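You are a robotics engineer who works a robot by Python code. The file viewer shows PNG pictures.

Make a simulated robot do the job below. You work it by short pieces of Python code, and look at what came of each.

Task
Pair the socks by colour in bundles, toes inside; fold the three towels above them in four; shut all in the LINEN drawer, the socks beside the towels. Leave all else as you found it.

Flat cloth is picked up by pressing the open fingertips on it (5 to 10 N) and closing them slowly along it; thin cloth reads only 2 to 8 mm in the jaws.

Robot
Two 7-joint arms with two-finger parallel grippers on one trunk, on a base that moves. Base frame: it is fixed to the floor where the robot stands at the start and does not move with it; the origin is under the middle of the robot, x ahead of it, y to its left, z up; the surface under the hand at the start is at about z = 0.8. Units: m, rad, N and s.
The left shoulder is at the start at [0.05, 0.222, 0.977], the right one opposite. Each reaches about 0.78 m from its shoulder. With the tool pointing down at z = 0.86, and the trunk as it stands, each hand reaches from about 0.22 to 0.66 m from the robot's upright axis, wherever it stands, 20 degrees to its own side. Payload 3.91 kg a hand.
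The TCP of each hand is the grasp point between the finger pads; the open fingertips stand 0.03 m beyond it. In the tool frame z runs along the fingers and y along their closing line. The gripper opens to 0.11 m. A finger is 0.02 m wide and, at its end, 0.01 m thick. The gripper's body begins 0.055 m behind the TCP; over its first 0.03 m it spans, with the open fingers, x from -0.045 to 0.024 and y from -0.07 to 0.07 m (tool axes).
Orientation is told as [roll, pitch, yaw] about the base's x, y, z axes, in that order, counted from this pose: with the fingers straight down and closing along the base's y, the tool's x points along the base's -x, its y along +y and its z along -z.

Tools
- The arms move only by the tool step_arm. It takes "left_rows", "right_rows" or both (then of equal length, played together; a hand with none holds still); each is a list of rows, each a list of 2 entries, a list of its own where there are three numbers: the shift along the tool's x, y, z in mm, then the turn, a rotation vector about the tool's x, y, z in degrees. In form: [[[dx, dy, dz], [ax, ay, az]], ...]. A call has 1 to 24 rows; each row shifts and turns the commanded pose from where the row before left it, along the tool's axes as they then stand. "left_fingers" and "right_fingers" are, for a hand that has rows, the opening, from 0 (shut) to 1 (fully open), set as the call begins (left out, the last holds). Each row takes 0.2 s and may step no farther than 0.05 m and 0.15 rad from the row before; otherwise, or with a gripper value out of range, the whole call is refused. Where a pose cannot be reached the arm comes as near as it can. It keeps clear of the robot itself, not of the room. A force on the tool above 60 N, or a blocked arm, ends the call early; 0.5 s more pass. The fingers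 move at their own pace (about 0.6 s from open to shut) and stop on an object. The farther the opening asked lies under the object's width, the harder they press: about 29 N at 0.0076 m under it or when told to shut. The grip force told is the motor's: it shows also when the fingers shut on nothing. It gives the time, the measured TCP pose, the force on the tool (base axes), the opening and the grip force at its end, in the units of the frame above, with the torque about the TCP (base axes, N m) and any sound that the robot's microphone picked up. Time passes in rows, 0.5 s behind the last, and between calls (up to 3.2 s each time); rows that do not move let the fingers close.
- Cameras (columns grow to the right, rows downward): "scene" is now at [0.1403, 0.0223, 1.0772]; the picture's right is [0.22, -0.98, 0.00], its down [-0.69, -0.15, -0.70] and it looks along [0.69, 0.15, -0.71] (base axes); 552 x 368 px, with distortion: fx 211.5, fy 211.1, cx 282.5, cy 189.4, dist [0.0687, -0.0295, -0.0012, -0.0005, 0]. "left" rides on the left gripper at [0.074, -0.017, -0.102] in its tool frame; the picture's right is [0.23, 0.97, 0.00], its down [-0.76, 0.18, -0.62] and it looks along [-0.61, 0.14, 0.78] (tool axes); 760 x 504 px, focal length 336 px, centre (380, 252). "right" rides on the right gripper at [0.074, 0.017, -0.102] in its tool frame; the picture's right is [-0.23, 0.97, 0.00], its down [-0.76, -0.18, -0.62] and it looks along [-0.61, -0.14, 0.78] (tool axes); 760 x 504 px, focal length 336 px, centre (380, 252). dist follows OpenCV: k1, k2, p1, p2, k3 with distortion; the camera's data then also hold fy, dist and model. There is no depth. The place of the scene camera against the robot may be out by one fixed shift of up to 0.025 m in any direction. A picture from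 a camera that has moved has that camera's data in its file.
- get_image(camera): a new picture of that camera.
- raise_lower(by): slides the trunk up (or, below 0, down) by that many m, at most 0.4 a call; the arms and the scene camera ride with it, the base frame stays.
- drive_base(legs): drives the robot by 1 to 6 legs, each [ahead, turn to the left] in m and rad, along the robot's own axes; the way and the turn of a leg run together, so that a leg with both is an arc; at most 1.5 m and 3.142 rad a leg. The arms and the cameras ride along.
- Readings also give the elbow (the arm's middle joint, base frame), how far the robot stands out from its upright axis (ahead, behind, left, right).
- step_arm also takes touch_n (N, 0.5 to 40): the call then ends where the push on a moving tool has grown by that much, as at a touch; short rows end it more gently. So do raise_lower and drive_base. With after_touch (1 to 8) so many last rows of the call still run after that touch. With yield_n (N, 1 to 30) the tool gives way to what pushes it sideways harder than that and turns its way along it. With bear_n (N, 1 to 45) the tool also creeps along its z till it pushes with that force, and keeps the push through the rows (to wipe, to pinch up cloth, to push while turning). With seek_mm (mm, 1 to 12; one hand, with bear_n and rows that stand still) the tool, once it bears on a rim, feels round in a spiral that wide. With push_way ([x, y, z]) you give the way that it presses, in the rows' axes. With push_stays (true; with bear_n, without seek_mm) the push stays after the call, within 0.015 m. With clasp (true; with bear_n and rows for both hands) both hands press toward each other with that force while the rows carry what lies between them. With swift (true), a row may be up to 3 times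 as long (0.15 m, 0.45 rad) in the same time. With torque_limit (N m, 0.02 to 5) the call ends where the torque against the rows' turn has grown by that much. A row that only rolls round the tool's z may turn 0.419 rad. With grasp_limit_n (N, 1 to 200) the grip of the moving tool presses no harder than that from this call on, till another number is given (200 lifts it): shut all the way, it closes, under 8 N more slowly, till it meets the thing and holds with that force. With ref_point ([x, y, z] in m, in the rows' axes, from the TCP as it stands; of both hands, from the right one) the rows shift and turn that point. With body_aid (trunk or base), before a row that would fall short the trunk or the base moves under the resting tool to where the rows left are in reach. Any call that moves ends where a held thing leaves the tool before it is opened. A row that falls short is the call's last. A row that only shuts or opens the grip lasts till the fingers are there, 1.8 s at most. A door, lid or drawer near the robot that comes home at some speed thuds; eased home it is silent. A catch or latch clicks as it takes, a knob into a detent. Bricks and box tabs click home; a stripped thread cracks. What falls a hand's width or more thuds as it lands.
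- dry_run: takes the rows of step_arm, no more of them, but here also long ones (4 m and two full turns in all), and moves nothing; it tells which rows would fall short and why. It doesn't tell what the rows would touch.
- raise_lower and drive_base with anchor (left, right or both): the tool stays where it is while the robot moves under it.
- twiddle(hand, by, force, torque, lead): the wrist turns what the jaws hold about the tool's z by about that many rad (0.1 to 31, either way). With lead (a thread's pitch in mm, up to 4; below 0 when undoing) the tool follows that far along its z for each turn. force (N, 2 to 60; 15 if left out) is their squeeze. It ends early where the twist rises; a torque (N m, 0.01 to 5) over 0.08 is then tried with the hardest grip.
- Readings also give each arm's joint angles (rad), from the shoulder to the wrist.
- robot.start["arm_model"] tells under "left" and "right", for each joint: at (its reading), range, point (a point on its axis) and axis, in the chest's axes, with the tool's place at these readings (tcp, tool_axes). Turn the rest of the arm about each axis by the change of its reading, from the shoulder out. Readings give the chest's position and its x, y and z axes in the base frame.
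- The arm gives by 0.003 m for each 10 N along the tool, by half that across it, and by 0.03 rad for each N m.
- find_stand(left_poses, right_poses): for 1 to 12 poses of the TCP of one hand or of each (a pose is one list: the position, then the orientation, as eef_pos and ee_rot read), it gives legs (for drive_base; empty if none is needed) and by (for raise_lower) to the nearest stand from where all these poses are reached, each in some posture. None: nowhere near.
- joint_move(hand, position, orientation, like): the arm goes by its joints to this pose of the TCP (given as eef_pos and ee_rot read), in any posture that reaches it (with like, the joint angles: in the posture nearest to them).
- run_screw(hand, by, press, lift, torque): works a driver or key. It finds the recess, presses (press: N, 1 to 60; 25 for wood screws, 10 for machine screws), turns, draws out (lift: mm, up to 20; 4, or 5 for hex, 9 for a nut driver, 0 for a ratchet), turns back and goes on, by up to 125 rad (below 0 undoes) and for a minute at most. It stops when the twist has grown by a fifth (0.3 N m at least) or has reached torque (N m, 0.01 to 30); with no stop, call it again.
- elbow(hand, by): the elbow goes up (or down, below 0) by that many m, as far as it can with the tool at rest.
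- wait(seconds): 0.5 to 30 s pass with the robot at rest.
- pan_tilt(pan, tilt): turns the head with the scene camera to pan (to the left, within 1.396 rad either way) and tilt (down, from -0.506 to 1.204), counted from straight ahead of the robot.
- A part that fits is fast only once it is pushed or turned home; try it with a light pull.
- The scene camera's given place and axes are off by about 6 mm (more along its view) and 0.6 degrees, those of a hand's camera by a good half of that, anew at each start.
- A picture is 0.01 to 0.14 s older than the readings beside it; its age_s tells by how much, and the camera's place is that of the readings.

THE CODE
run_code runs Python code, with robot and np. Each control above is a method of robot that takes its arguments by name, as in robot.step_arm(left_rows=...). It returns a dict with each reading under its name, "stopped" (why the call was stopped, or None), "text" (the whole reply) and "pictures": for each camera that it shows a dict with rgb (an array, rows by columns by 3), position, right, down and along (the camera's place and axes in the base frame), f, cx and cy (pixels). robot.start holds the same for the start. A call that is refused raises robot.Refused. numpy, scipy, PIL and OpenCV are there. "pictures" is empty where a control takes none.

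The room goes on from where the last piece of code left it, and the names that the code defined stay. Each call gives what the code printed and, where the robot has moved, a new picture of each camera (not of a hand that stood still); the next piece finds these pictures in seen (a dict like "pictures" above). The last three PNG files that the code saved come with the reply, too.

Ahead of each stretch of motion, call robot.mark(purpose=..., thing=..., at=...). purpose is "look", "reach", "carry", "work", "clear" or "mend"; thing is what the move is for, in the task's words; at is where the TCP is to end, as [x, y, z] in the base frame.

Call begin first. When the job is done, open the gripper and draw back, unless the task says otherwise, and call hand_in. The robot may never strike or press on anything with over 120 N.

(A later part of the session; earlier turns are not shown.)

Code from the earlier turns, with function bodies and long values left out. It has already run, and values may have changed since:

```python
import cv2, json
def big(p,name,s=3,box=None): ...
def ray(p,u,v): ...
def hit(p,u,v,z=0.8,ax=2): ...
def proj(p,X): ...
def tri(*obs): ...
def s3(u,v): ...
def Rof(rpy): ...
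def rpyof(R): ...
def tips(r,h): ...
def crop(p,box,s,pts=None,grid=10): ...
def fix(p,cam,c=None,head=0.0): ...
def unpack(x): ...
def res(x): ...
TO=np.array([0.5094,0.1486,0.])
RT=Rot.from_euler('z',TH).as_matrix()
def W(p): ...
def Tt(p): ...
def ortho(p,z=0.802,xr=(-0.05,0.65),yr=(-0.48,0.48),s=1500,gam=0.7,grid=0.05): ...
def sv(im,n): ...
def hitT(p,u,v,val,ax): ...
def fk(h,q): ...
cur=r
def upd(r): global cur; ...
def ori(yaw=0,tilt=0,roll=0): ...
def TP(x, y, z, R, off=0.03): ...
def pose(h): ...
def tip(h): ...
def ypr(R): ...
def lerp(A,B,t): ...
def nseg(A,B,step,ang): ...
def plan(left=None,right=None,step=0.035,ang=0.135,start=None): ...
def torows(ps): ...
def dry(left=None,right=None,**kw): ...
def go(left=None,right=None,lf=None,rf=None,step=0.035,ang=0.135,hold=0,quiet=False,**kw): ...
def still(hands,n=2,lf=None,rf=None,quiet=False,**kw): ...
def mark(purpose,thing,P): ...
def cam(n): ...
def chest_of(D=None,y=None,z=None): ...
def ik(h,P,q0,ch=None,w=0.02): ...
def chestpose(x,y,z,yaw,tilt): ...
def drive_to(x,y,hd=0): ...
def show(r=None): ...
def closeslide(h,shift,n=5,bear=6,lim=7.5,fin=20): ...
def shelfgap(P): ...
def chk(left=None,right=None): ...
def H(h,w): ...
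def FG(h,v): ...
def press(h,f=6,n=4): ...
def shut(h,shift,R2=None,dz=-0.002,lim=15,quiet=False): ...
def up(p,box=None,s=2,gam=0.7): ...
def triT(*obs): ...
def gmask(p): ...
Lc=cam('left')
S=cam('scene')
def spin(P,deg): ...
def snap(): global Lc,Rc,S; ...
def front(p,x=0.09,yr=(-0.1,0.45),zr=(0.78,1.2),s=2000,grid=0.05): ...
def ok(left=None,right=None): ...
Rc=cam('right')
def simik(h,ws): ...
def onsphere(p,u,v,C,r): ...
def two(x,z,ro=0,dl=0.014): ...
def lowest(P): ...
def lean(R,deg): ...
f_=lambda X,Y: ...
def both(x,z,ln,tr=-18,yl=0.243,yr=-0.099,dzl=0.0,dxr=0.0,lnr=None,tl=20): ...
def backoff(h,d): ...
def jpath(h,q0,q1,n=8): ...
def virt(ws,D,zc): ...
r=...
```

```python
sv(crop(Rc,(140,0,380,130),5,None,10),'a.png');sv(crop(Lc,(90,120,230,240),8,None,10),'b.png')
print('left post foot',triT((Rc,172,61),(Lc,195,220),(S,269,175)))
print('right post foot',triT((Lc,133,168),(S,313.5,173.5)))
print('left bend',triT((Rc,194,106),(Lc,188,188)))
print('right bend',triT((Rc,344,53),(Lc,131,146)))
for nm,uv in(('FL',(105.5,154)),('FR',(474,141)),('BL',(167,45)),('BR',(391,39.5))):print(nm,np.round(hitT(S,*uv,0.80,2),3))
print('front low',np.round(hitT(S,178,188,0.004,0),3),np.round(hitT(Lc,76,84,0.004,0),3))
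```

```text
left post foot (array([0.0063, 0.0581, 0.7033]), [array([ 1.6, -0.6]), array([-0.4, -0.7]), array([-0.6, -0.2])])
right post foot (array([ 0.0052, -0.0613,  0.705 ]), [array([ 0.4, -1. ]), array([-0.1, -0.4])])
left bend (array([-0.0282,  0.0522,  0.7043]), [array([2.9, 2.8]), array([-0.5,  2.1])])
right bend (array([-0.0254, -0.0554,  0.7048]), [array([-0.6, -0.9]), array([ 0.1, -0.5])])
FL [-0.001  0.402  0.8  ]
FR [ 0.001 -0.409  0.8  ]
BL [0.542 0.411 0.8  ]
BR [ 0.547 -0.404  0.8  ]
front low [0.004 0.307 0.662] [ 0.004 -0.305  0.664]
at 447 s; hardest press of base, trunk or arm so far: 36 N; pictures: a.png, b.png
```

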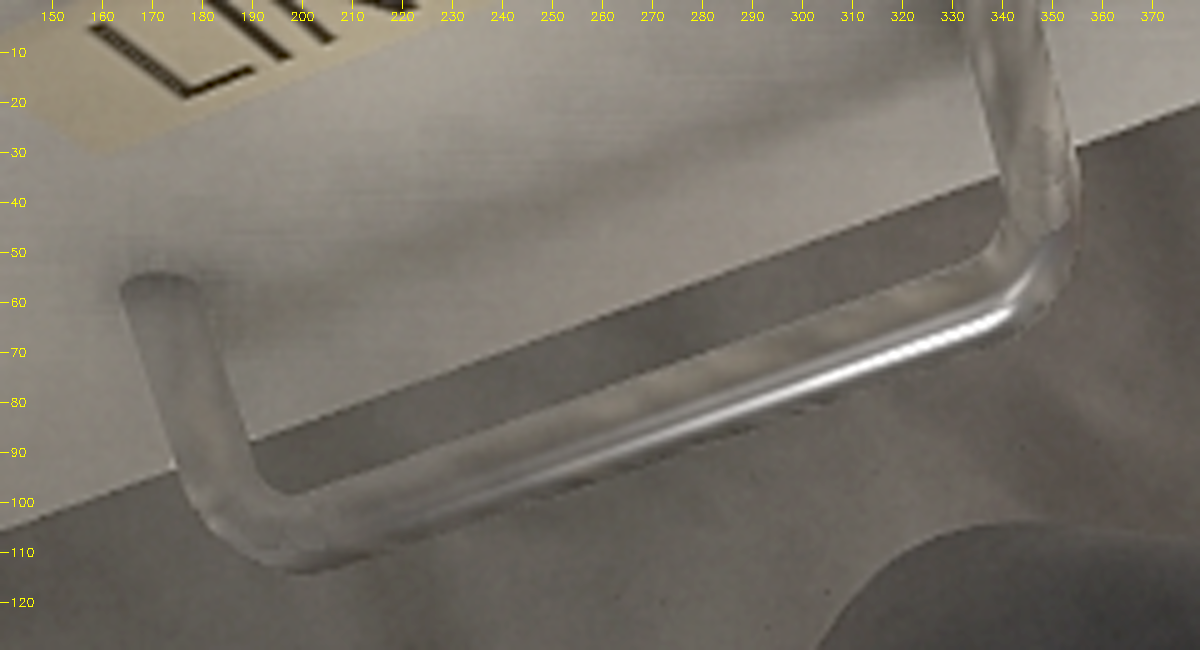

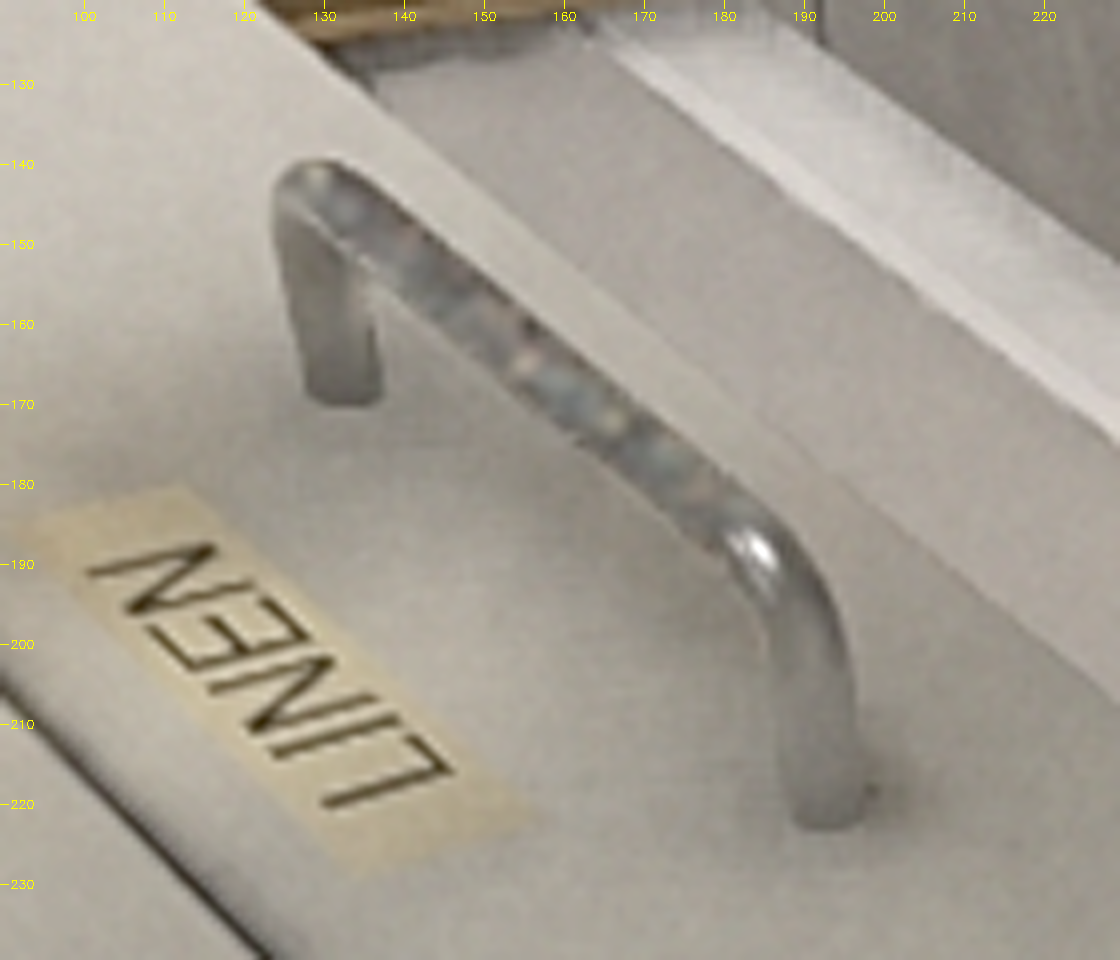

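```python
def HB(x,ln,tl=8,y=0.0,d=0.011): return TP(x,y,0.7045,lean(ori(-90,tl,0),ln),off=0.03-d)
h0=HB(-0.030,42);pre=(h0[0]-0.05*h0[1][:,2],h0[1])
Lw=[TP(-0.11,0.15,0.77,lean(ori(-55,10,-10),20)),pre,h0]
Rw=[TP(-0.11,-0.17,0.85,ori(176,-20,0)),TP(-0.09,-0.22,0.89,ori(176,-15,0)),TP(-0.09,-0.22,0.89,ori(176,-15,0))]
simik('left',Lw);simik('right',Rw);dry(Lw,Rw)
def bodypts(P):
    p,R=P;g=np.linspace
    pts=[(x,y,z) for x in g(-.045,.024,4) for y in g(-.075,.075,11) for z in g(-.055,-.13,4)]+[(0.074+a,b,-0.102+c) for a in(-.025,0,.025) for b in(-.04,0,.04) for c in(-.025,0,.025)]
    return np.array([Tt(p+R@np.array(o)) for o in pts])
Q=bodypts(h0);print('max x below 0.805',Q[Q[:,2]<0.805,0].max())
for xe,ln in((-0.315,15),(-0.315,20),(-0.33,14)):
    ws=Lw+[HB(-0.18,38),HB(xe,ln)];simik('left',ws);dry(ws,Rw+[Rw[-1]]*2)
    Q=bodypts(ws[-1]);m=Q[:,0]>xe+0.03;print('lowest over panel',Q[m,2].min())
```

```text
left q [ 0.97  0.23 -1.66  1.67  0.21 -1.28  0.06] maxerr 0.0 elb [-0.2   0.31  0.91] wrist [-0.17  0.03  0.86] wrist zmin 0.858
right q [ 1.28  1.17 -1.14  2.22 -1.8   1.64  1.07] maxerr 0.0 elb [-0.31 -0.45  1.05] wrist [-0.15 -0.22  1.1 ] wrist zmin 0.983
DRY every row is in reach
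max x below 0.805 -0.032210092740754176
left q [ 0.63  0.16 -1.74  2.2   0.32 -1.82  0.3 ] maxerr 0.0 elb [-0.27  0.29  0.84] wrist [-0.37  0.03  0.9 ] wrist zmin 0.858
DRY left hand would fall short: row 5 (row 5: the arm would meet the robot's body; short by 0.025 m and 0.087 rad; no clear posture reaches the last pose from here; it does with the base -0.1 m ahead and 0.0 to the left; it does with the tool turned by [0.035, 0.262, -0.035] rad about the base axes; with body_aid the robot looks for a place from which the rows are in reach)
lowest over panel 0.7875856884736112
left q [ 0.63  0.15 -1.8   2.21  0.21 -1.85  0.32] maxerr 0.0 elb [-0.27  0.29  0.84] wrist [-0.39  0.03  0.9 ] wrist zmin 0.858
DRY left hand would fall short: row 5 (row 5: the arm would meet the robot's body; short by 0.049 m and 0.122 rad; no clear posture reaches the last pose from here; it does with the base -0.1 m ahead and 0.0 to the left; it does with the tool turned by [0.035, 0.262, -0.035] rad about the base axes; with body_aid the robot looks for a place from which the rows are in reach)
lowest over panel 0.790743012298854
left q [ 0.61  0.15 -1.75  2.22  0.31 -1.84  0.32] maxerr 0.0 elb [-0.28  0.29  0.83] wrist [-0.38  0.03  0.91] wrist zmin 0.858
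DRY left hand would fall short: row 5 (row 5: the arm would meet the robot's body; short by 0.048 m and 0.14 rad; no clear posture reaches the last pose from here; it does with the base -0.1 m ahead and 0.0 to the left; it does with the tool turned by [0.035, 0.262, -0.035] rad about the base axes; with body_aid the robot looks for a place from which the rows are in reach)
lowest over panel 0.7868774889217985
at 447 s; hardest press of base, trunk or arm so far: 36 N; pictures: scene
```

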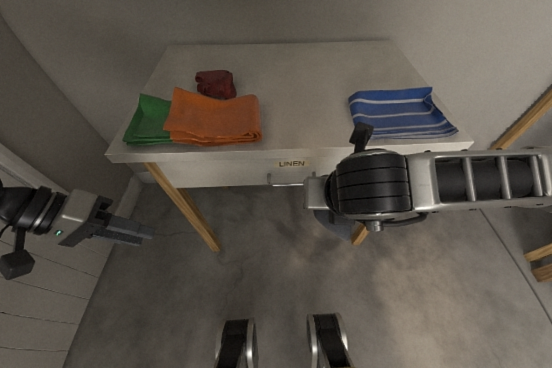

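```python
for tl,y,xe,ln in((8,0.0,-0.30,8),(15,0.02,-0.31,8),(22,0.025,-0.31,12),(22,0.025,-0.30,14),(30,0.025,-0.305,16)):
    h0=HB(-0.030,42,tl,y,0.010);pre=(h0[0]-0.05*h0[1][:,2],h0[1])
    ws=[Lw[0],pre,h0,HB(-0.18,32,tl,y,0.010),HB(xe,ln,tl,y,0.010)];print(tl,y,xe,ln,end=' ');dry(ws,Rw+[Rw[-1]]*2)
    Q=bodypts(ws[-1]);m=Q[:,0]>xe+0.028;print('   lowest over panel',Q[m,2].min().round(4))
```

```text
8 0.0 -0.3 8 DRY every row is in reach
   lowest over panel 0.781
15 0.02 -0.31 8 DRY every row is in reach
   lowest over panel 0.7764
22 0.025 -0.31 12 DRY every row is in reach
   lowest over panel 0.7645
22 0.025 -0.3 14 DRY every row is in reach
   lowest over panel 0.7741
30 0.025 -0.305 16 DRY every row is in reach
   lowest over panel 0.7487
at 447 s; hardest press of base, trunk or arm so far: 36 N; pictures: scene
```

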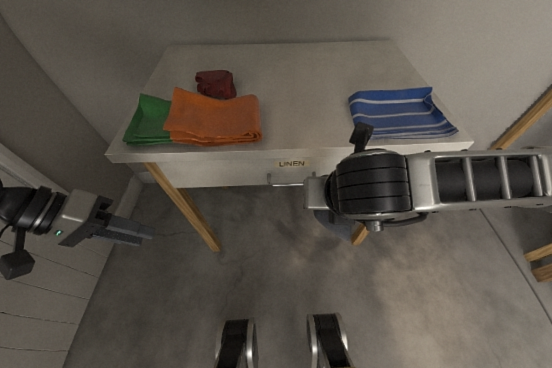

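```python
HBk=lambda x,ln:HB(x,ln,15,0.018,0.010)
h0=HBk(-0.030,42);pre=(h0[0]-0.04*h0[1][:,2],h0[1])
ws=[Lw[0],pre]
t=dry(ws+[h0],Rw);assert 'every row' in t
mark('reach','LINEN drawer',h0)
go(ws,Rw[:2],lf=0.26,step=0.03,quiet=True)
snap()
pts_=[proj(Lc,W([-0.030,y,0.7045])) for y in(-0.04,-0.02,0,0.02,0.04)]
sv(crop(Lc,(250,40,520,300),4,pts_,20),'a.png');show()
```

```text
DRY every row is in reach
Traceback (most recent call last):
  File "code153", line 9, in <module>
    sv(crop(Lc,(250,40,520,300),4,pts_,20),'a.png');show()
       ~~~~^^^^^^^^^^^^^^^^^^^^^^^^^^^^^^^
  File "code4", line 20, in crop
    for u,v in pts: cv2.circle(im,(int((u-box[0]+.5)*s),int((v-box[1]+.5)*s)),2,(0,255,255),-1)
        ^^^
ValueError: not enough values to unpack (expected 2, got 1)
at 451 s; hardest press of base, trunk or arm so far: 36 N; pictures: scene, right, left
```

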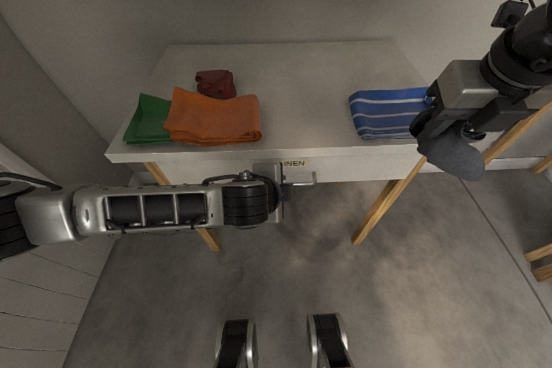

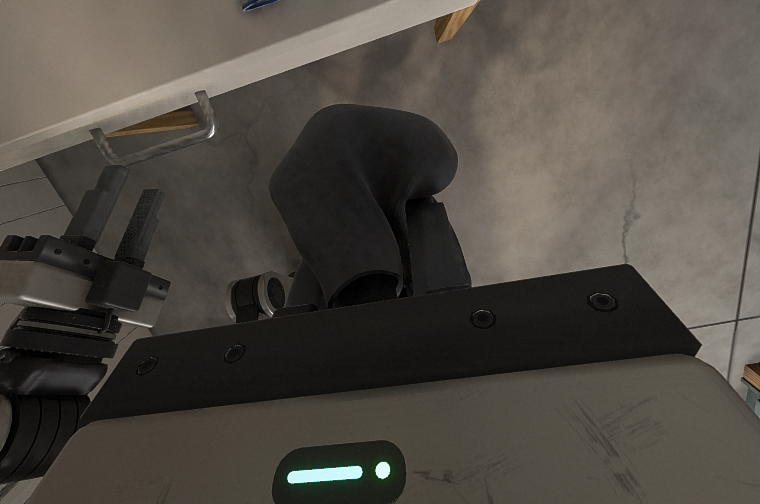

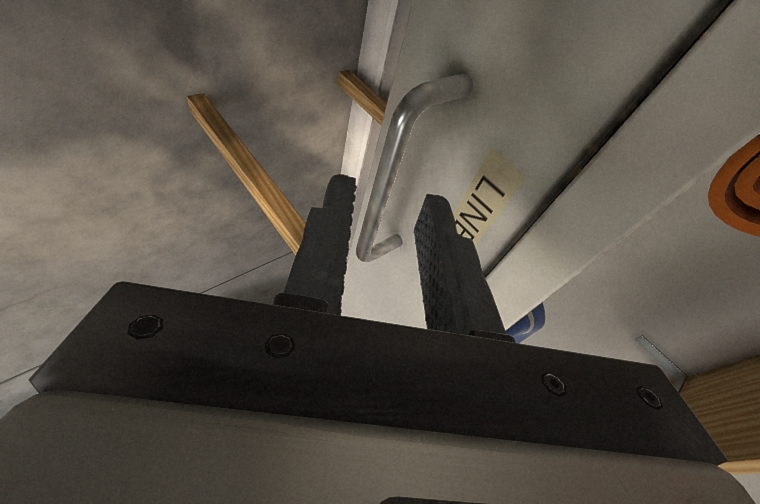

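```python
pts_=[np.ravel(proj(Lc,W([-0.030,y,0.7045]))) for y in(-0.04,-0.02,0,0.02,0.04)]
sv(crop(Lc,(250,40,520,300),4,pts_,20),'a.png');show()
```

```text
t 450.6 stopped: None
  left tip [-0.0497  0.0254  0.7264] ypr [-100.5   10.7   43.2] F [1.3, 2.2, 1.3] w 0.0292 g 0.1 q [0.93, 0.42, -1.59, 1.94, 0.19, -1.24, -0.0] elb [-0.22  0.37  0.91]
  right tip [-0.0899 -0.2204  0.8902] ypr [176.2 -15.2  -0.2] F [1.2, 0.8, -0.3] w 0.0218 g 12.6 q [1.25, 1.17, -1.11, 2.22, -1.81, 1.65, 1.06] elb [-0.31 -0.45  1.04]
at 451 s; hardest press of base, trunk or arm so far: 36 N; pictures: a.png
```

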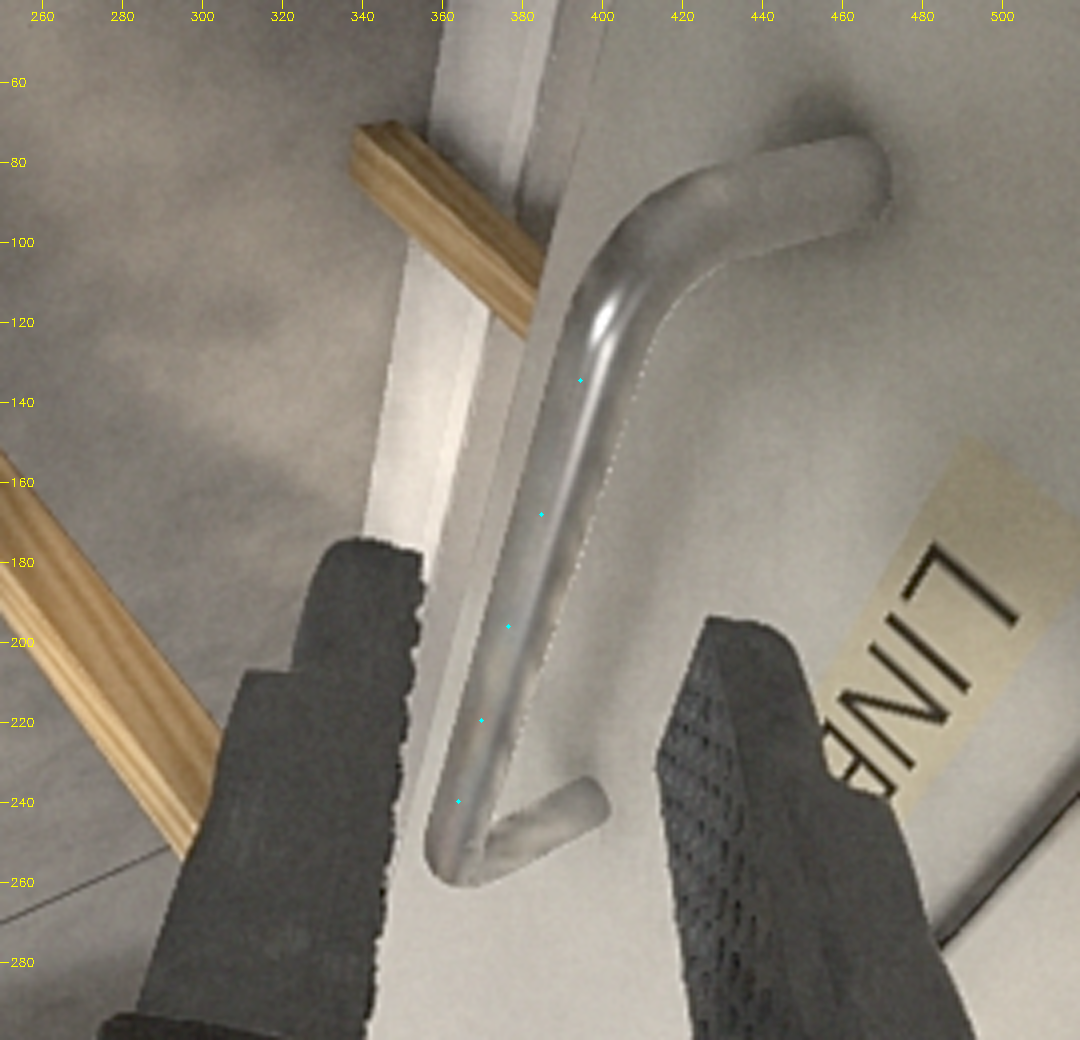

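```python
h0=HB(-0.0287,42,15,0.018,0.012)
go([h0],None,step=0.015,quiet=True)
still(['left'],3,lf=0,grasp_limit_n=200)
HBk=lambda x,ln:HB(x,ln,15,0.018,0.012)
mark('work','LINEN drawer',HBk(-0.31,8))
go([HBk(-0.055,42)],None,step=0.008,touch_n=30)
```

```text
t 452.6 stopped: None
  left tip [-0.0204  0.0149  0.6951] ypr [-99.9  11.4  42.7] F [2.2, 0.7, 2.9] w 0.0096 g 28.7 q [0.91, 0.36, -1.59, 1.74, 0.19, -1.11, -0.02] elb [-0.22  0.35  0.9 ]
  right tip [-0.0899 -0.2202  0.89  ] ypr [176.2 -15.2  -0.1] F [1.3, 0.2, -0.2] w 0.0218 g 12.1 q [1.25, 1.17, -1.11, 2.22, -1.81, 1.65, 1.06] elb [-0.31 -0.45  1.04]
rows 4
t 454.1 stopped: None
  left tip [-0.0459  0.015   0.6953] ypr [-99.8  11.4  43.2] F [7.0, -2.0, 1.3] w 0.0096 g 28.8 q [0.9, 0.38, -1.62, 1.83, 0.13, -1.18, 0.04] elb [-0.22  0.35  0.9 ]
  right tip [-0.0897 -0.2204  0.8898] ypr [176.2 -15.2  -0.2] F [0.9, 0.5, -0.1] w 0.0218 g 12.5 q [1.25, 1.17, -1.11, 2.22, -1.8, 1.65, 1.06] elb [-0.31 -0.45  1.04]
at 454 s; hardest press of base, trunk or arm so far: 36 N; pictures: scene, left
```

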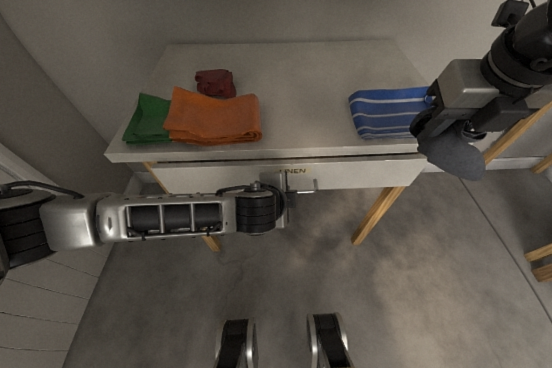

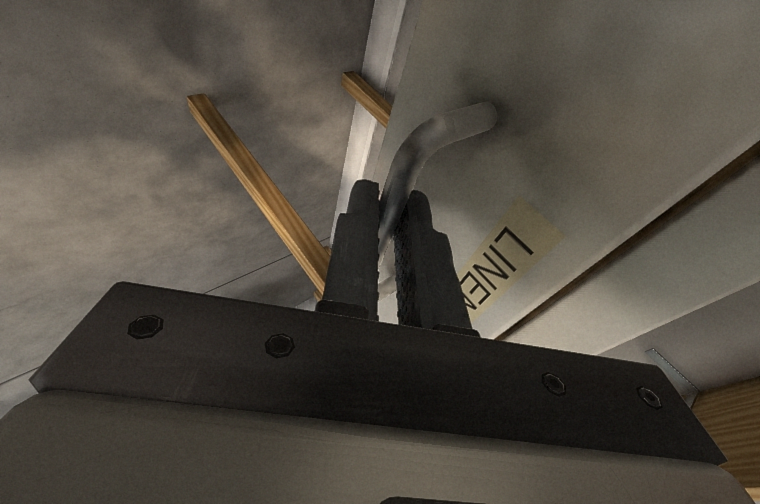

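```python
ws=[HBk(-0.15,36),HBk(-0.235,22)]
simik('left',ws)
go(ws,None,step=0.016)
snap();sv(cv2.resize(S['rgb'],None,fx=2.5,fy=2.5,interpolation=cv2.INTER_CUBIC),'a.png')
for xe,ln,d in((-0.31,9,0.011),(-0.305,9,0.010)):
    ws=[HB(xe,ln,14,0.018,d)];simik('left',ws);dry(ws,None)
```

```text
left q [ 0.73  0.38 -1.67  2.22  0.27 -1.54  0.16] maxerr 0.0 elb [-0.26  0.35  0.86] wrist [-0.31  0.07  0.89] wrist zmin 0.855
rows 12
t 456.8 stopped: None
  left tip [-0.2303  0.0148  0.6948] ypr [-95.7  14.2  23.3] F [5.2, -3.0, -1.1] w 0.0096 g 29.0 q [0.71, 0.38, -1.66, 2.22, 0.25, -1.54, 0.15] elb [-0.26  0.36  0.86]
  right tip [-0.0898 -0.2205  0.8897] ypr [176.2 -15.2  -0.2] F [0.8, 0.2, -0.3] w 0.0218 g 12.5 q [1.25, 1.17, -1.11, 2.22, -1.81, 1.65, 1.06] elb [-0.31 -0.45  1.04]
left q [ 0.62  0.34 -1.64  2.29  0.41 -1.64  0.21] maxerr 0.0 elb [-0.28  0.34  0.84] wrist [-0.34  0.07  0.9 ] wrist zmin 0.895
DRY every row is in reach
left q [ 0.63  0.34 -1.63  2.29  0.42 -1.64  0.2 ] maxerr 0.0 elb [-0.28  0.34  0.84] wrist [-0.34  0.07  0.91] wrist zmin 0.895
DRY every row is in reach
at 457 s; hardest press of base, trunk or arm so far: 36 N; pictures: scene, left, a.png
```

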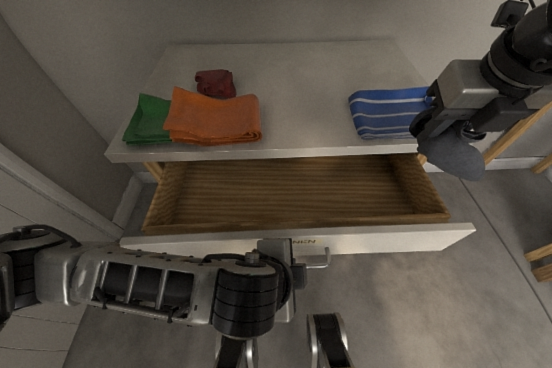

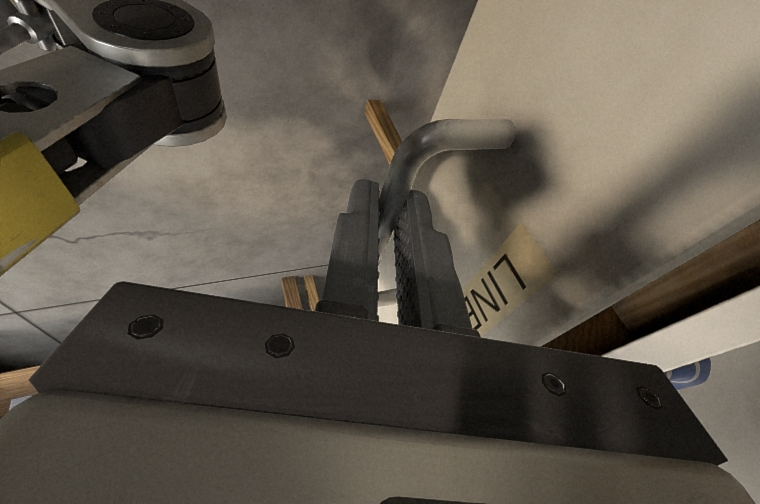

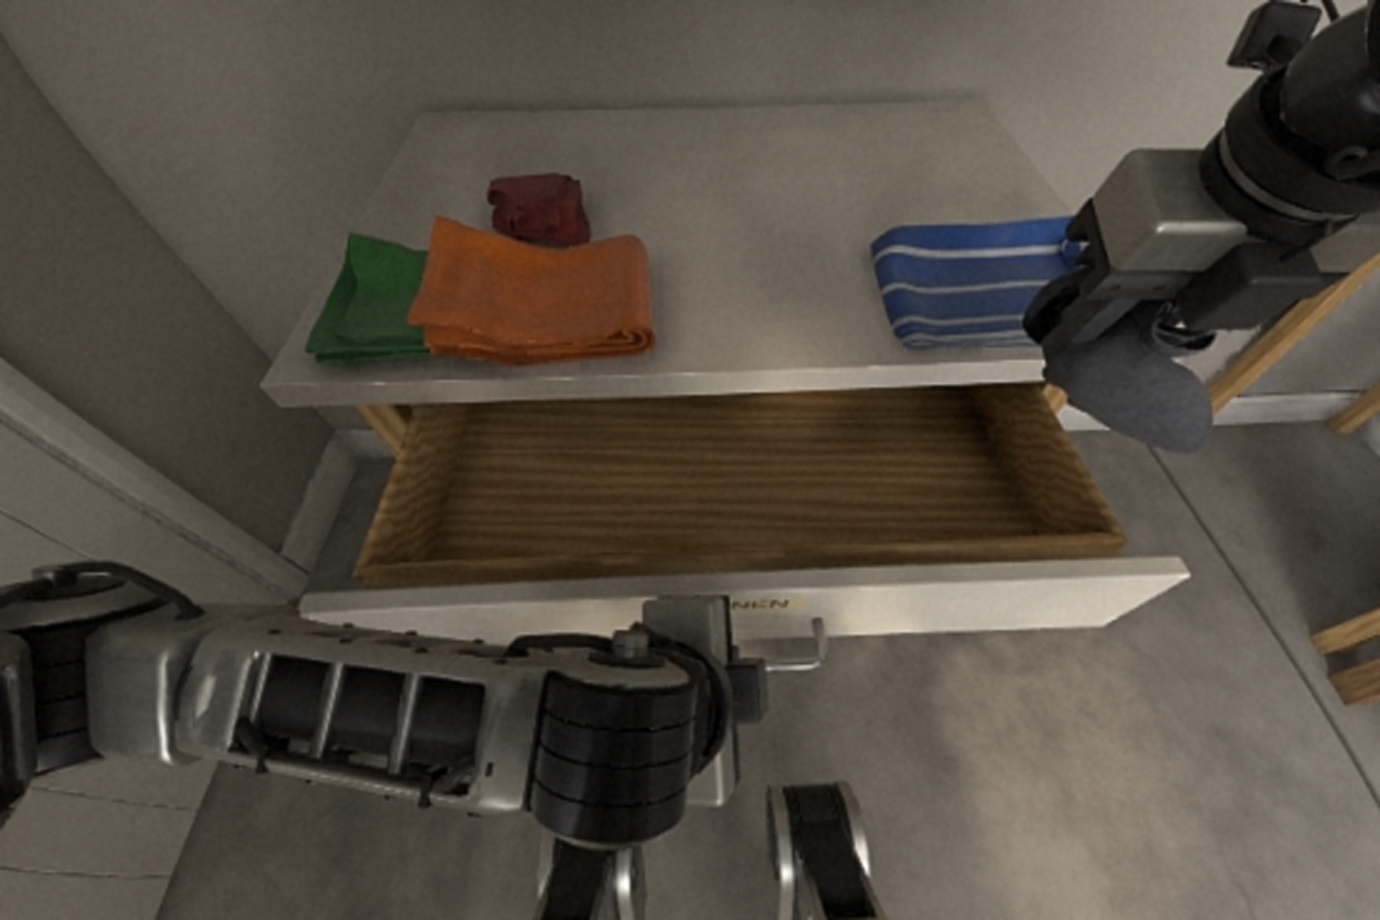

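```python
ws=[HB(-0.31,10,14,0.018,0.011)]
t=dry(ws,None);assert 'every row' in t
go(ws,None,step=0.008,touch_n=20)
snap();sv(cv2.resize(S['rgb'],None,fx=2.5,fy=2.5,interpolation=cv2.INTER_CUBIC),'a.png');sv(crop(S,(110,140,490,290),3.5,None,10),'b.png')
```

```text
DRY every row is in reach
rows 9
t 460.2 stopped: None
  left tip [-0.3082  0.0152  0.695 ] ypr [-92.   13.8  10. ] F [4.4, -4.5, -2.3] w 0.0096 g 28.7 q [0.63, 0.33, -1.66, 2.29, 0.39, -1.65, 0.23] elb [-0.28  0.34  0.84]
  right tip [-0.0897 -0.2203  0.8898] ypr [176.2 -15.2  -0.2] F [0.9, 0.0, -0.2] w 0.0218 g 11.6 q [1.25, 1.17, -1.11, 2.22, -1.81, 1.65, 1.06] elb [-0.31 -0.45  1.04]
at 460 s; hardest press of base, trunk or arm so far: 36 N; pictures: scene, left, a.png, b.png
```

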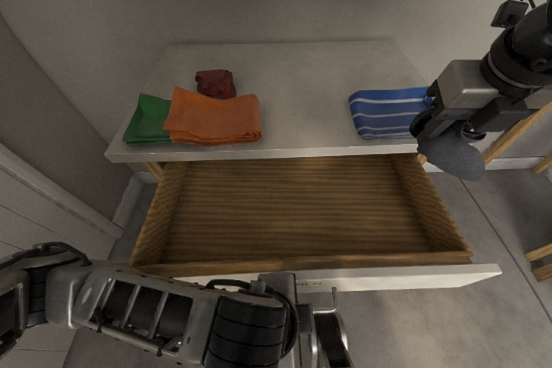

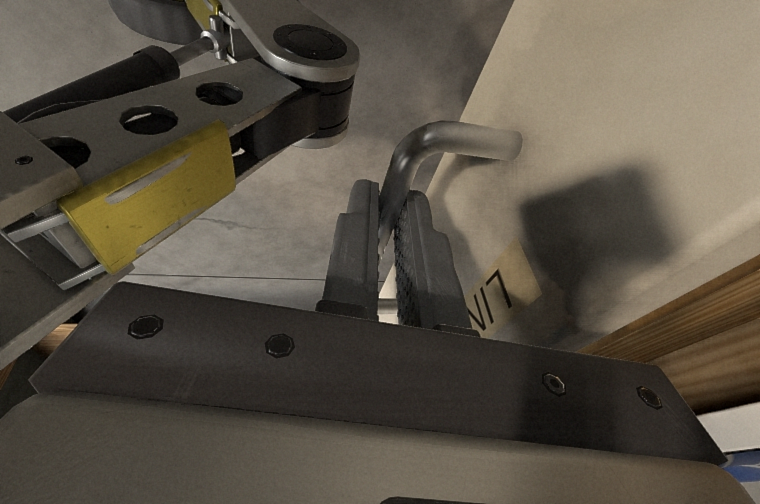

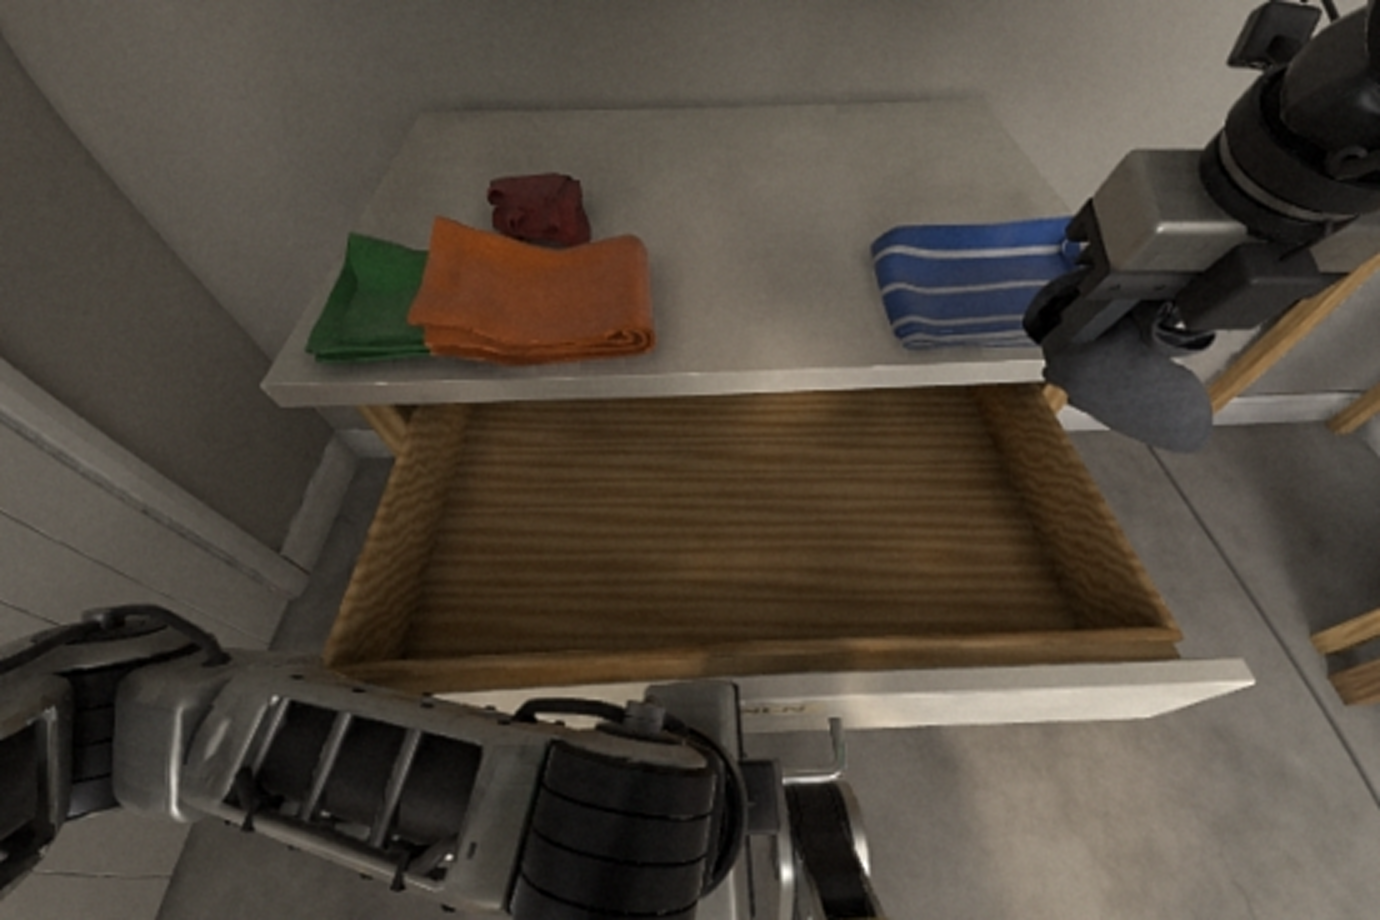

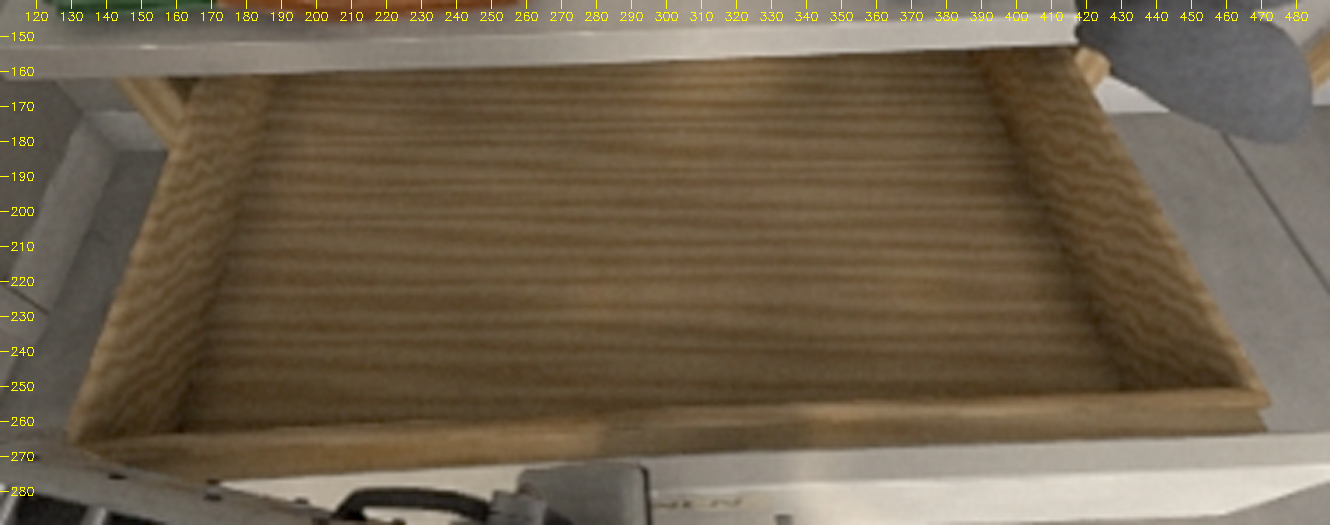

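```python
sv(cv2.resize(np.clip(255*(Rc['rgb']/255.)**0.6,0,255).astype(np.uint8),None,fx=1.8,fy=1.8,interpolation=cv2.INTER_CUBIC),'a.png')
print(Tt(np.array(S['position'])),Tt(np.array(Rc['position'])))
for z in(0.75,0.76,0.765):
    print(z,'rim R front inner',np.round(hitT(S,463,250.5,z,2),3),'outer',np.round(hitT(S,472,255,z,2),3),'L outer',np.round(hitT(S,130,264,z,2),3),'rim far R',np.round(hitT(S,417,155,z,2),3),'far L',np.round(hitT(S,165,162,z,2),3))
for z in(0.65,0.66,0.67,0.68):
    print(z,'floor R',np.round(hitT(S,429,250,z,2),3),np.round(hitT(S,389,156,z,2),3),'L',np.round(hitT(S,163,262,z,2),3),np.round(hitT(S,187,162,z,2),3))
print('panel top R',np.round(hitT(S,496,263.5,0.767,2),3),np.round(hitT(S,501.5,273,0.767,2),3))
```

```text
[-0.3519  0.0348  1.1376] [-0.0545 -0.2396  1.0374]
0.75 rim R front inner [-0.228 -0.296  0.75 ] outer [-0.237 -0.307  0.75 ] L outer [-0.226  0.299  0.75 ] rim far R [ 0.012 -0.312  0.75 ] far L [0.018 0.306 0.75 ]
0.76 rim R front inner [-0.231 -0.287  0.76 ] outer [-0.24  -0.298  0.76 ] L outer [-0.229  0.292  0.76 ] rim far R [ 0.002 -0.303  0.76 ] far L [0.008 0.299 0.76 ]
0.765 rim R front inner [-0.233 -0.283  0.765] outer [-0.241 -0.294  0.765] L outer [-0.231  0.289  0.765] rim far R [-0.002 -0.299  0.765] far L [0.004 0.295 0.765]
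0.65 floor R [-0.192 -0.306  0.65 ] [ 0.106 -0.316  0.65 ] L [-0.193  0.297  0.65 ] [0.111 0.31  0.65 ]
0.66 floor R [-0.196 -0.299  0.66 ] [ 0.097 -0.309  0.66 ] L [-0.196  0.291  0.66 ] [0.101 0.304 0.66 ]
0.67 floor R [-0.199 -0.292  0.67 ] [ 0.088 -0.302  0.67 ] L [-0.199  0.286  0.67 ] [0.092 0.299 0.67 ]
0.68 floor R [-0.202 -0.285  0.68 ] [ 0.078 -0.295  0.68 ] L [-0.203  0.281  0.68 ] [0.082 0.293 0.68 ]
panel top R [-0.257 -0.324  0.767] [-0.272 -0.323  0.767]
at 460 s; hardest press of base, trunk or arm so far: 36 N; pictures: a.png
```

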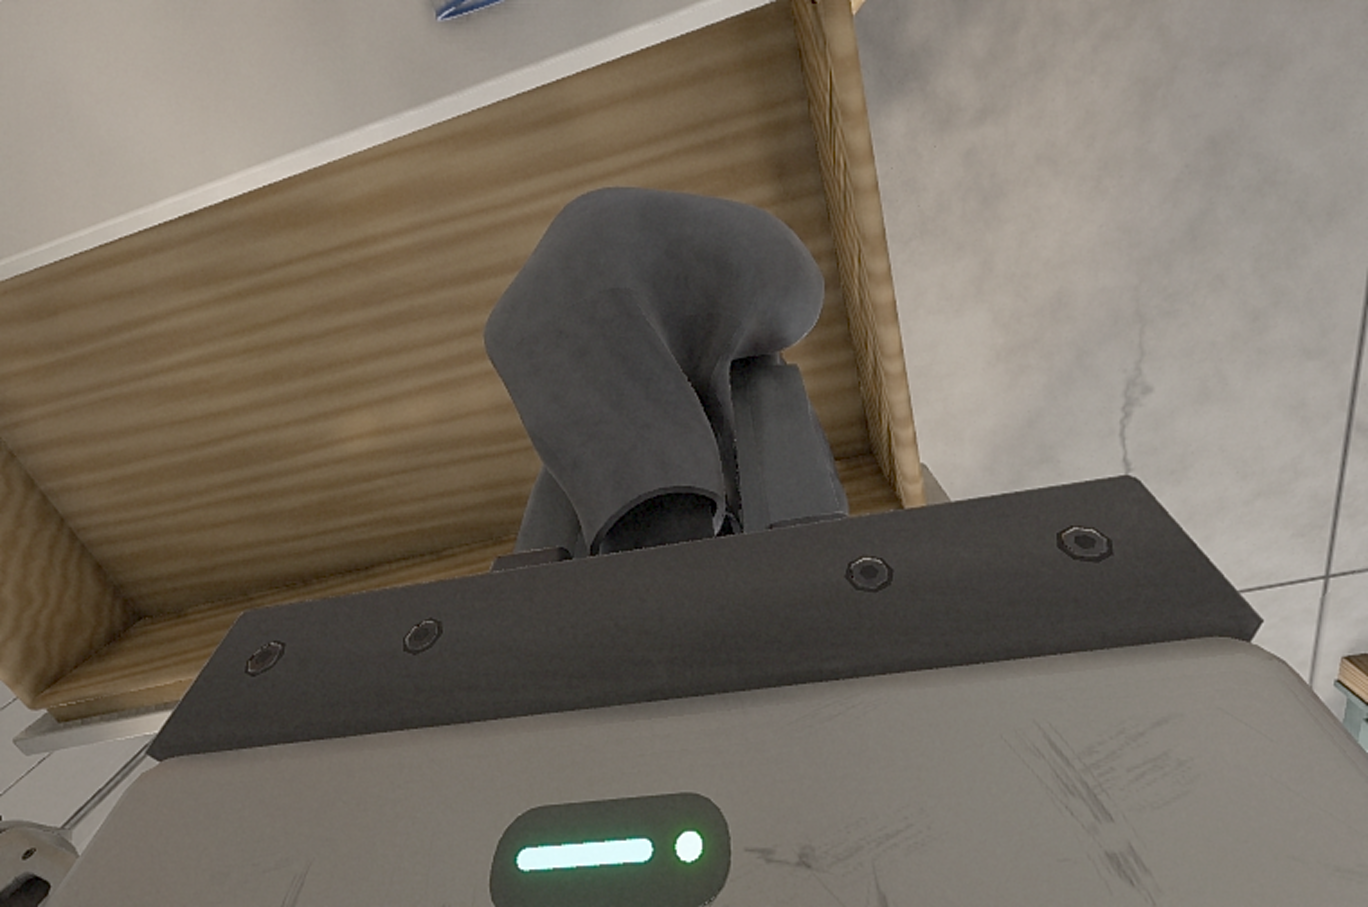

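```python
k=1/1.8
print('rim L outer corner',triT((S,130,265),(Rc,28*k,708*k)),'rim R outer',triT((S,472,255.5),(Rc,925*k,505*k)))
print('panel TL inner',hitT(Rc,12*k,738*k,0.767,2))
for z in(0.66,0.665,0.67,0.675,0.68):
    print(z,'FL',np.round(hitT(Rc,132*k,620*k,z,2),3),'L far',np.round(hitT(Rc,2*k,443*k,z,2),3),'FR',np.round(hitT(Rc,870*k,455*k,z,2),3),'R far',np.round(hitT(Rc,795*k,20*k,z,2),3))
print('rim R inner',np.round(hitT(Rc,823*k,5*k,0.76,2),3),np.round(hitT(Rc,852*k,5*k,0.76,2),3))
```

```text
rim L outer corner (array([-0.2323,  0.2876,  0.7662]), [array([-0.1, -0.2]), array([ 0.6, -0. ])]) rim R outer (array([-0.2357, -0.3035,  0.7489]), [array([-2.8, -0.7]), array([3.6, 2. ])])
panel TL inner [-0.2527  0.3196  0.767 ]
0.66 FL [-0.237  0.325  0.66 ] L far [-0.072  0.317  0.66 ] FR [-0.241 -0.289  0.66 ] R far [ 0.011 -0.293  0.66 ]
0.665 FL [-0.235  0.317  0.665] L far [-0.072  0.309  0.665] FR [-0.238 -0.289  0.665] R far [ 0.01  -0.292  0.665]
0.67 FL [-0.233  0.31   0.67 ] L far [-0.072  0.302  0.67 ] FR [-0.236 -0.288  0.67 ] R far [ 0.01  -0.291  0.67 ]
0.675 FL [-0.23   0.302  0.675] L far [-0.072  0.295  0.675] FR [-0.233 -0.287  0.675] R far [ 0.009 -0.291  0.675]
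0.68 FL [-0.228  0.295  0.68 ] L far [-0.071  0.287  0.68 ] FR [-0.231 -0.287  0.68 ] R far [ 0.008 -0.29   0.68 ]
rim R inner [-0.005 -0.29   0.76 ] [-0.008 -0.3    0.76 ]
at 460 s; hardest press of base, trunk or arm so far: 36 N; pictures: none, as the robot has not moved
```

```python
DX=-0.23
def boxgap(Q,r=0.0):
    # least distance of points to drawer walls, panel, table top (table frame)
    boxes=[((DX-0.011,0.3),(-0.299,-0.287),(0.66,0.762)),((DX-0.011,0.3),(0.287,0.299),(0.66,0.762)),((DX-0.011,DX),(-0.299,0.299),(0.66,0.762)),((DX-0.045,DX-0.025),(-0.323,0.323),(0.66,0.768)),((0,0.54),(-0.41,0.41),(0.77,0.80))]
    best=9
    for b in boxes:
        lo=np.array([a[0] for a in b]);hi=np.array([a[1] for a in b])
        d=np.linalg.norm(np.maximum(np.maximum(lo-Q,Q-hi),0),axis=1)-r;best=min(best,d.min())
    return best
def handgap(P,w=0.04,h='right'):
    p,R=P;g=np.linspace;T_=lambda pts:(np.array(pts)@R.T+p-TO)@RT
    body=[(x,y,z) for x in g(-.045,.024,8) for y in g(-.073,.073,16) for z in g(-.055,-.11,7)]
    fing=[(x,s*(w/2+t),z) for x in(-.01,.01) for s in(-1,1) for z in g(-.055,.03,10) for t in(0,0.01 if z>0.015 else 0.02)]
    wr=[(0,0,z) for z in g(-.12,-.2,6)];cm=[(0.074,0.017 if h=='right' else -0.017,-0.102)]
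    return round(min(boxgap(T_(body)),boxgap(T_(fing)),boxgap(T_(wr),0.048),boxgap(T_(cm),0.033)),3)
def gaps(h,ws,w=0.04):
    ps=[pose(h)]+list(ws);return [min(handgap(lerp(a,b,s),w,h) for s in np.linspace(0.1,1,10)) for a,b in zip(ps[:-1],ps[1:])]
Lw=[TP(-0.312,0.015,0.725,lean(ori(-90,10,0),8)),TP(-0.308,0.01,0.795,lean(ori(-85,0,0),-10)),TP(-0.14,0.05,0.85,ori(-45,0,0)),TP(0.07,0.085,0.865,ori(2,22,0))]
Rw=[TP(-0.092,-0.215,0.86,ori(178,-18,0)),TP(-0.09,-0.205,0.80,ori(180,-28,0)),TP(-0.06,-0.2,0.745,ori(180,-38,0)),TP(-0.012,-0.2,0.692,ori(180,-42,0))]
simik('left',Lw);simik('right',Rw);dry(Lw,Rw);print(gaps('left',Lw,0.025),gaps('right',Rw,0.022),handgap(Rw[-1],0.08))
```

```text
left q [ 1.23  0.23 -1.1   1.44  0.83 -1.69  1.02] maxerr 0.0 elb [-0.16  0.31  0.99] wrist [-0.01  0.08  1.07] wrist zmin 0.923
right q [ 0.8   1.01 -1.39  1.95 -2.81  0.97  1.29] maxerr 0.0146 elb [-0.31 -0.42  0.96] wrist [-0.15 -0.2   0.87] wrist zmin 0.866
DRY right hand would fall short: row 4 (row 4: joint 5 at its end (1 is at the shoulder); short by 0.021 m and 0.035 rad; another posture of the arm reaches the last pose; with body_aid the robot looks for a place from which the rows are in reach)
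[np.float64(0.004), np.float64(0.004), np.float64(0.029), np.float64(0.057)] [np.float64(0.103), np.float64(0.069), np.float64(0.026), np.float64(0.014)] 0.014
at 460 s; hardest press of base, trunk or arm so far: 36 N; pictures: scene
```

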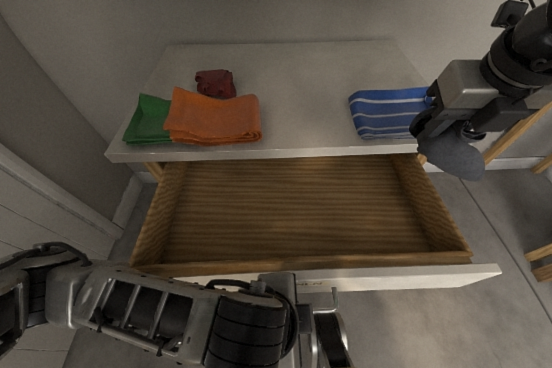

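```python
Lw=[TP(-0.313,0.013,0.735,lean(ori(-90,6,0),6)),TP(-0.31,0.01,0.80,lean(ori(-85,0,0),-4)),TP(-0.14,0.05,0.85,ori(-45,0,0)),TP(0.07,0.085,0.865,ori(2,22,0))]
for yw,tl,ro,y in((180,-36,0,-0.2),(192,-40,0,-0.188),(170,-40,0,-0.21),(186,-38,-4,-0.19)):
    Rw=[TP(-0.092,-0.215,0.86,ori(178,-17,0)),TP(-0.09,y-0.01,0.80,ori(yw,-25,ro)),TP(-0.06,y-0.005,0.745,ori(yw,tl+3,ro)),TP(-0.015,y,0.692,ori(yw,tl,ro))]
    print(yw,tl,ro);simik('right',Rw);dry(Lw,Rw);print(gaps('left',Lw,0.025),gaps('right',Rw,0.022),handgap(Rw[-1],0.08))
```

```text
180 -36 0
right q [ 0.81  1.   -1.39  1.95 -2.75  1.02  1.25] maxerr 0.0 elb [-0.31 -0.42  0.96] wrist [-0.14 -0.2   0.87] wrist zmin 0.87
DRY every row is in reach
[np.float64(0.004), np.float64(0.006), np.float64(0.036), np.float64(0.057)] [np.float64(0.103), np.float64(0.065), np.float64(0.031), np.float64(0.012)] 0.014
192 -40 0
right q [ 0.76  1.05 -1.37  1.95 -2.79  0.82  1.1 ] maxerr 0.0 elb [-0.32 -0.43  0.96] wrist [-0.15 -0.22  0.86] wrist zmin 0.86
DRY every row is in reach
[np.float64(0.004), np.float64(0.006), np.float64(0.036), np.float64(0.057)] [np.float64(0.103), np.float64(0.075), np.float64(0.024), np.float64(0.003)] 0.003
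170 -40 0
right q [ 1.56  0.79 -2.38  1.96 -2.83  0.99  2.06] maxerr 0.001 elb [-0.22 -0.38  1.06] wrist [-0.15 -0.19  0.86] wrist zmin 0.861
DRY every row is in reach
[np.float64(0.004), np.float64(0.006), np.float64(0.036), np.float64(0.057)] [np.float64(0.103), np.float64(0.059), np.float64(0.028), np.float64(0.013)] 0.013
186 -38 -4
right q [ 0.77  1.05 -1.35  1.94 -2.72  0.83  1.12] maxerr 0.0 elb [-0.32 -0.43  0.96] wrist [-0.15 -0.22  0.86] wrist zmin 0.865
DRY every row is in reach
[np.float64(0.004), np.float64(0.006), np.float64(0.036), np.float64(0.057)] [np.float64(0.103), np.float64(0.072), np.float64(0.023), np.float64(0.004)] 0.004
at 460 s; hardest press of base, trunk or arm so far: 36 N; pictures: scene
```

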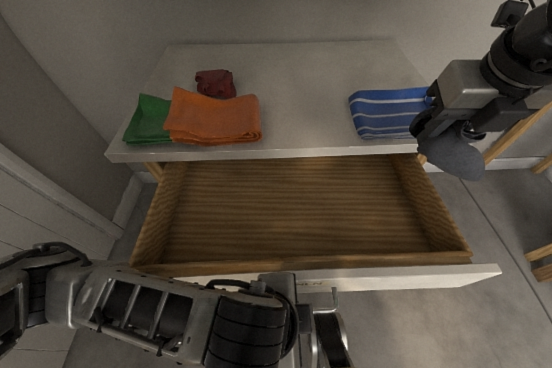

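```python
Lw=[TP(-0.314,0.013,0.735,lean(ori(-90,6,0),7)),TP(-0.314,0.01,0.80,lean(ori(-85,0,0),-4)),TP(-0.14,0.05,0.85,ori(-45,0,0)),TP(0.07,0.085,0.865,ori(2,22,0))]
Rw=[TP(-0.092,-0.215,0.875,ori(177,-16,0)),TP(-0.095,-0.208,0.83,ori(179,-21,0)),TP(-0.082,-0.203,0.765,ori(180,-30,0)),TP(-0.018,-0.198,0.694,ori(180,-36,0))]
t=dry(Lw,Rw);assert 'every row' in t;print(gaps('left',Lw,0.02),gaps('right',Rw,0.022))
mark('clear','LINEN drawer',Lw[1])
still(['left'],2,lf=0.19,quiet=True)
go(Lw[:2],Rw[:2],step=0.02,quiet=True)
mark('carry','grey socks',Rw[-1])
go(Lw[2:],Rw[2:],lf=0.45,step=[0.035,0.025])
snap();sv(crop(S,(300,90,480,260),6,None,10),'a.png')
```

```text
DRY every row is in reach
[np.float64(0.007), np.float64(0.011), np.float64(0.036), np.float64(0.057)] [np.float64(0.112), np.float64(0.087), np.float64(0.055), np.float64(0.014)]
rows 15
t 466.9 stopped: None
  left tip [0.0695 0.0855 0.8666] ypr [ 1.9 22.3  0. ] F [0.4, -0.1, 0.8] w 0.05 g 0.0 q [1.41, 0.29, -1.37, 1.44, 1.05, -1.54, 1.13] elb [-0.16  0.33  1.04]
  right tip [-0.0186 -0.1977  0.6942] ypr [179.9 -36.1   0.2] F [-0.4, 0.9, 1.4] w 0.0218 g 12.5 q [0.79, 1.0, -1.37, 1.97, -2.76, 1.04, 1.25] elb [-0.31 -0.42  0.96]
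at 467 s; hardest press of base, trunk or arm so far: 36 N; pictures: scene, right, left, a.png
```

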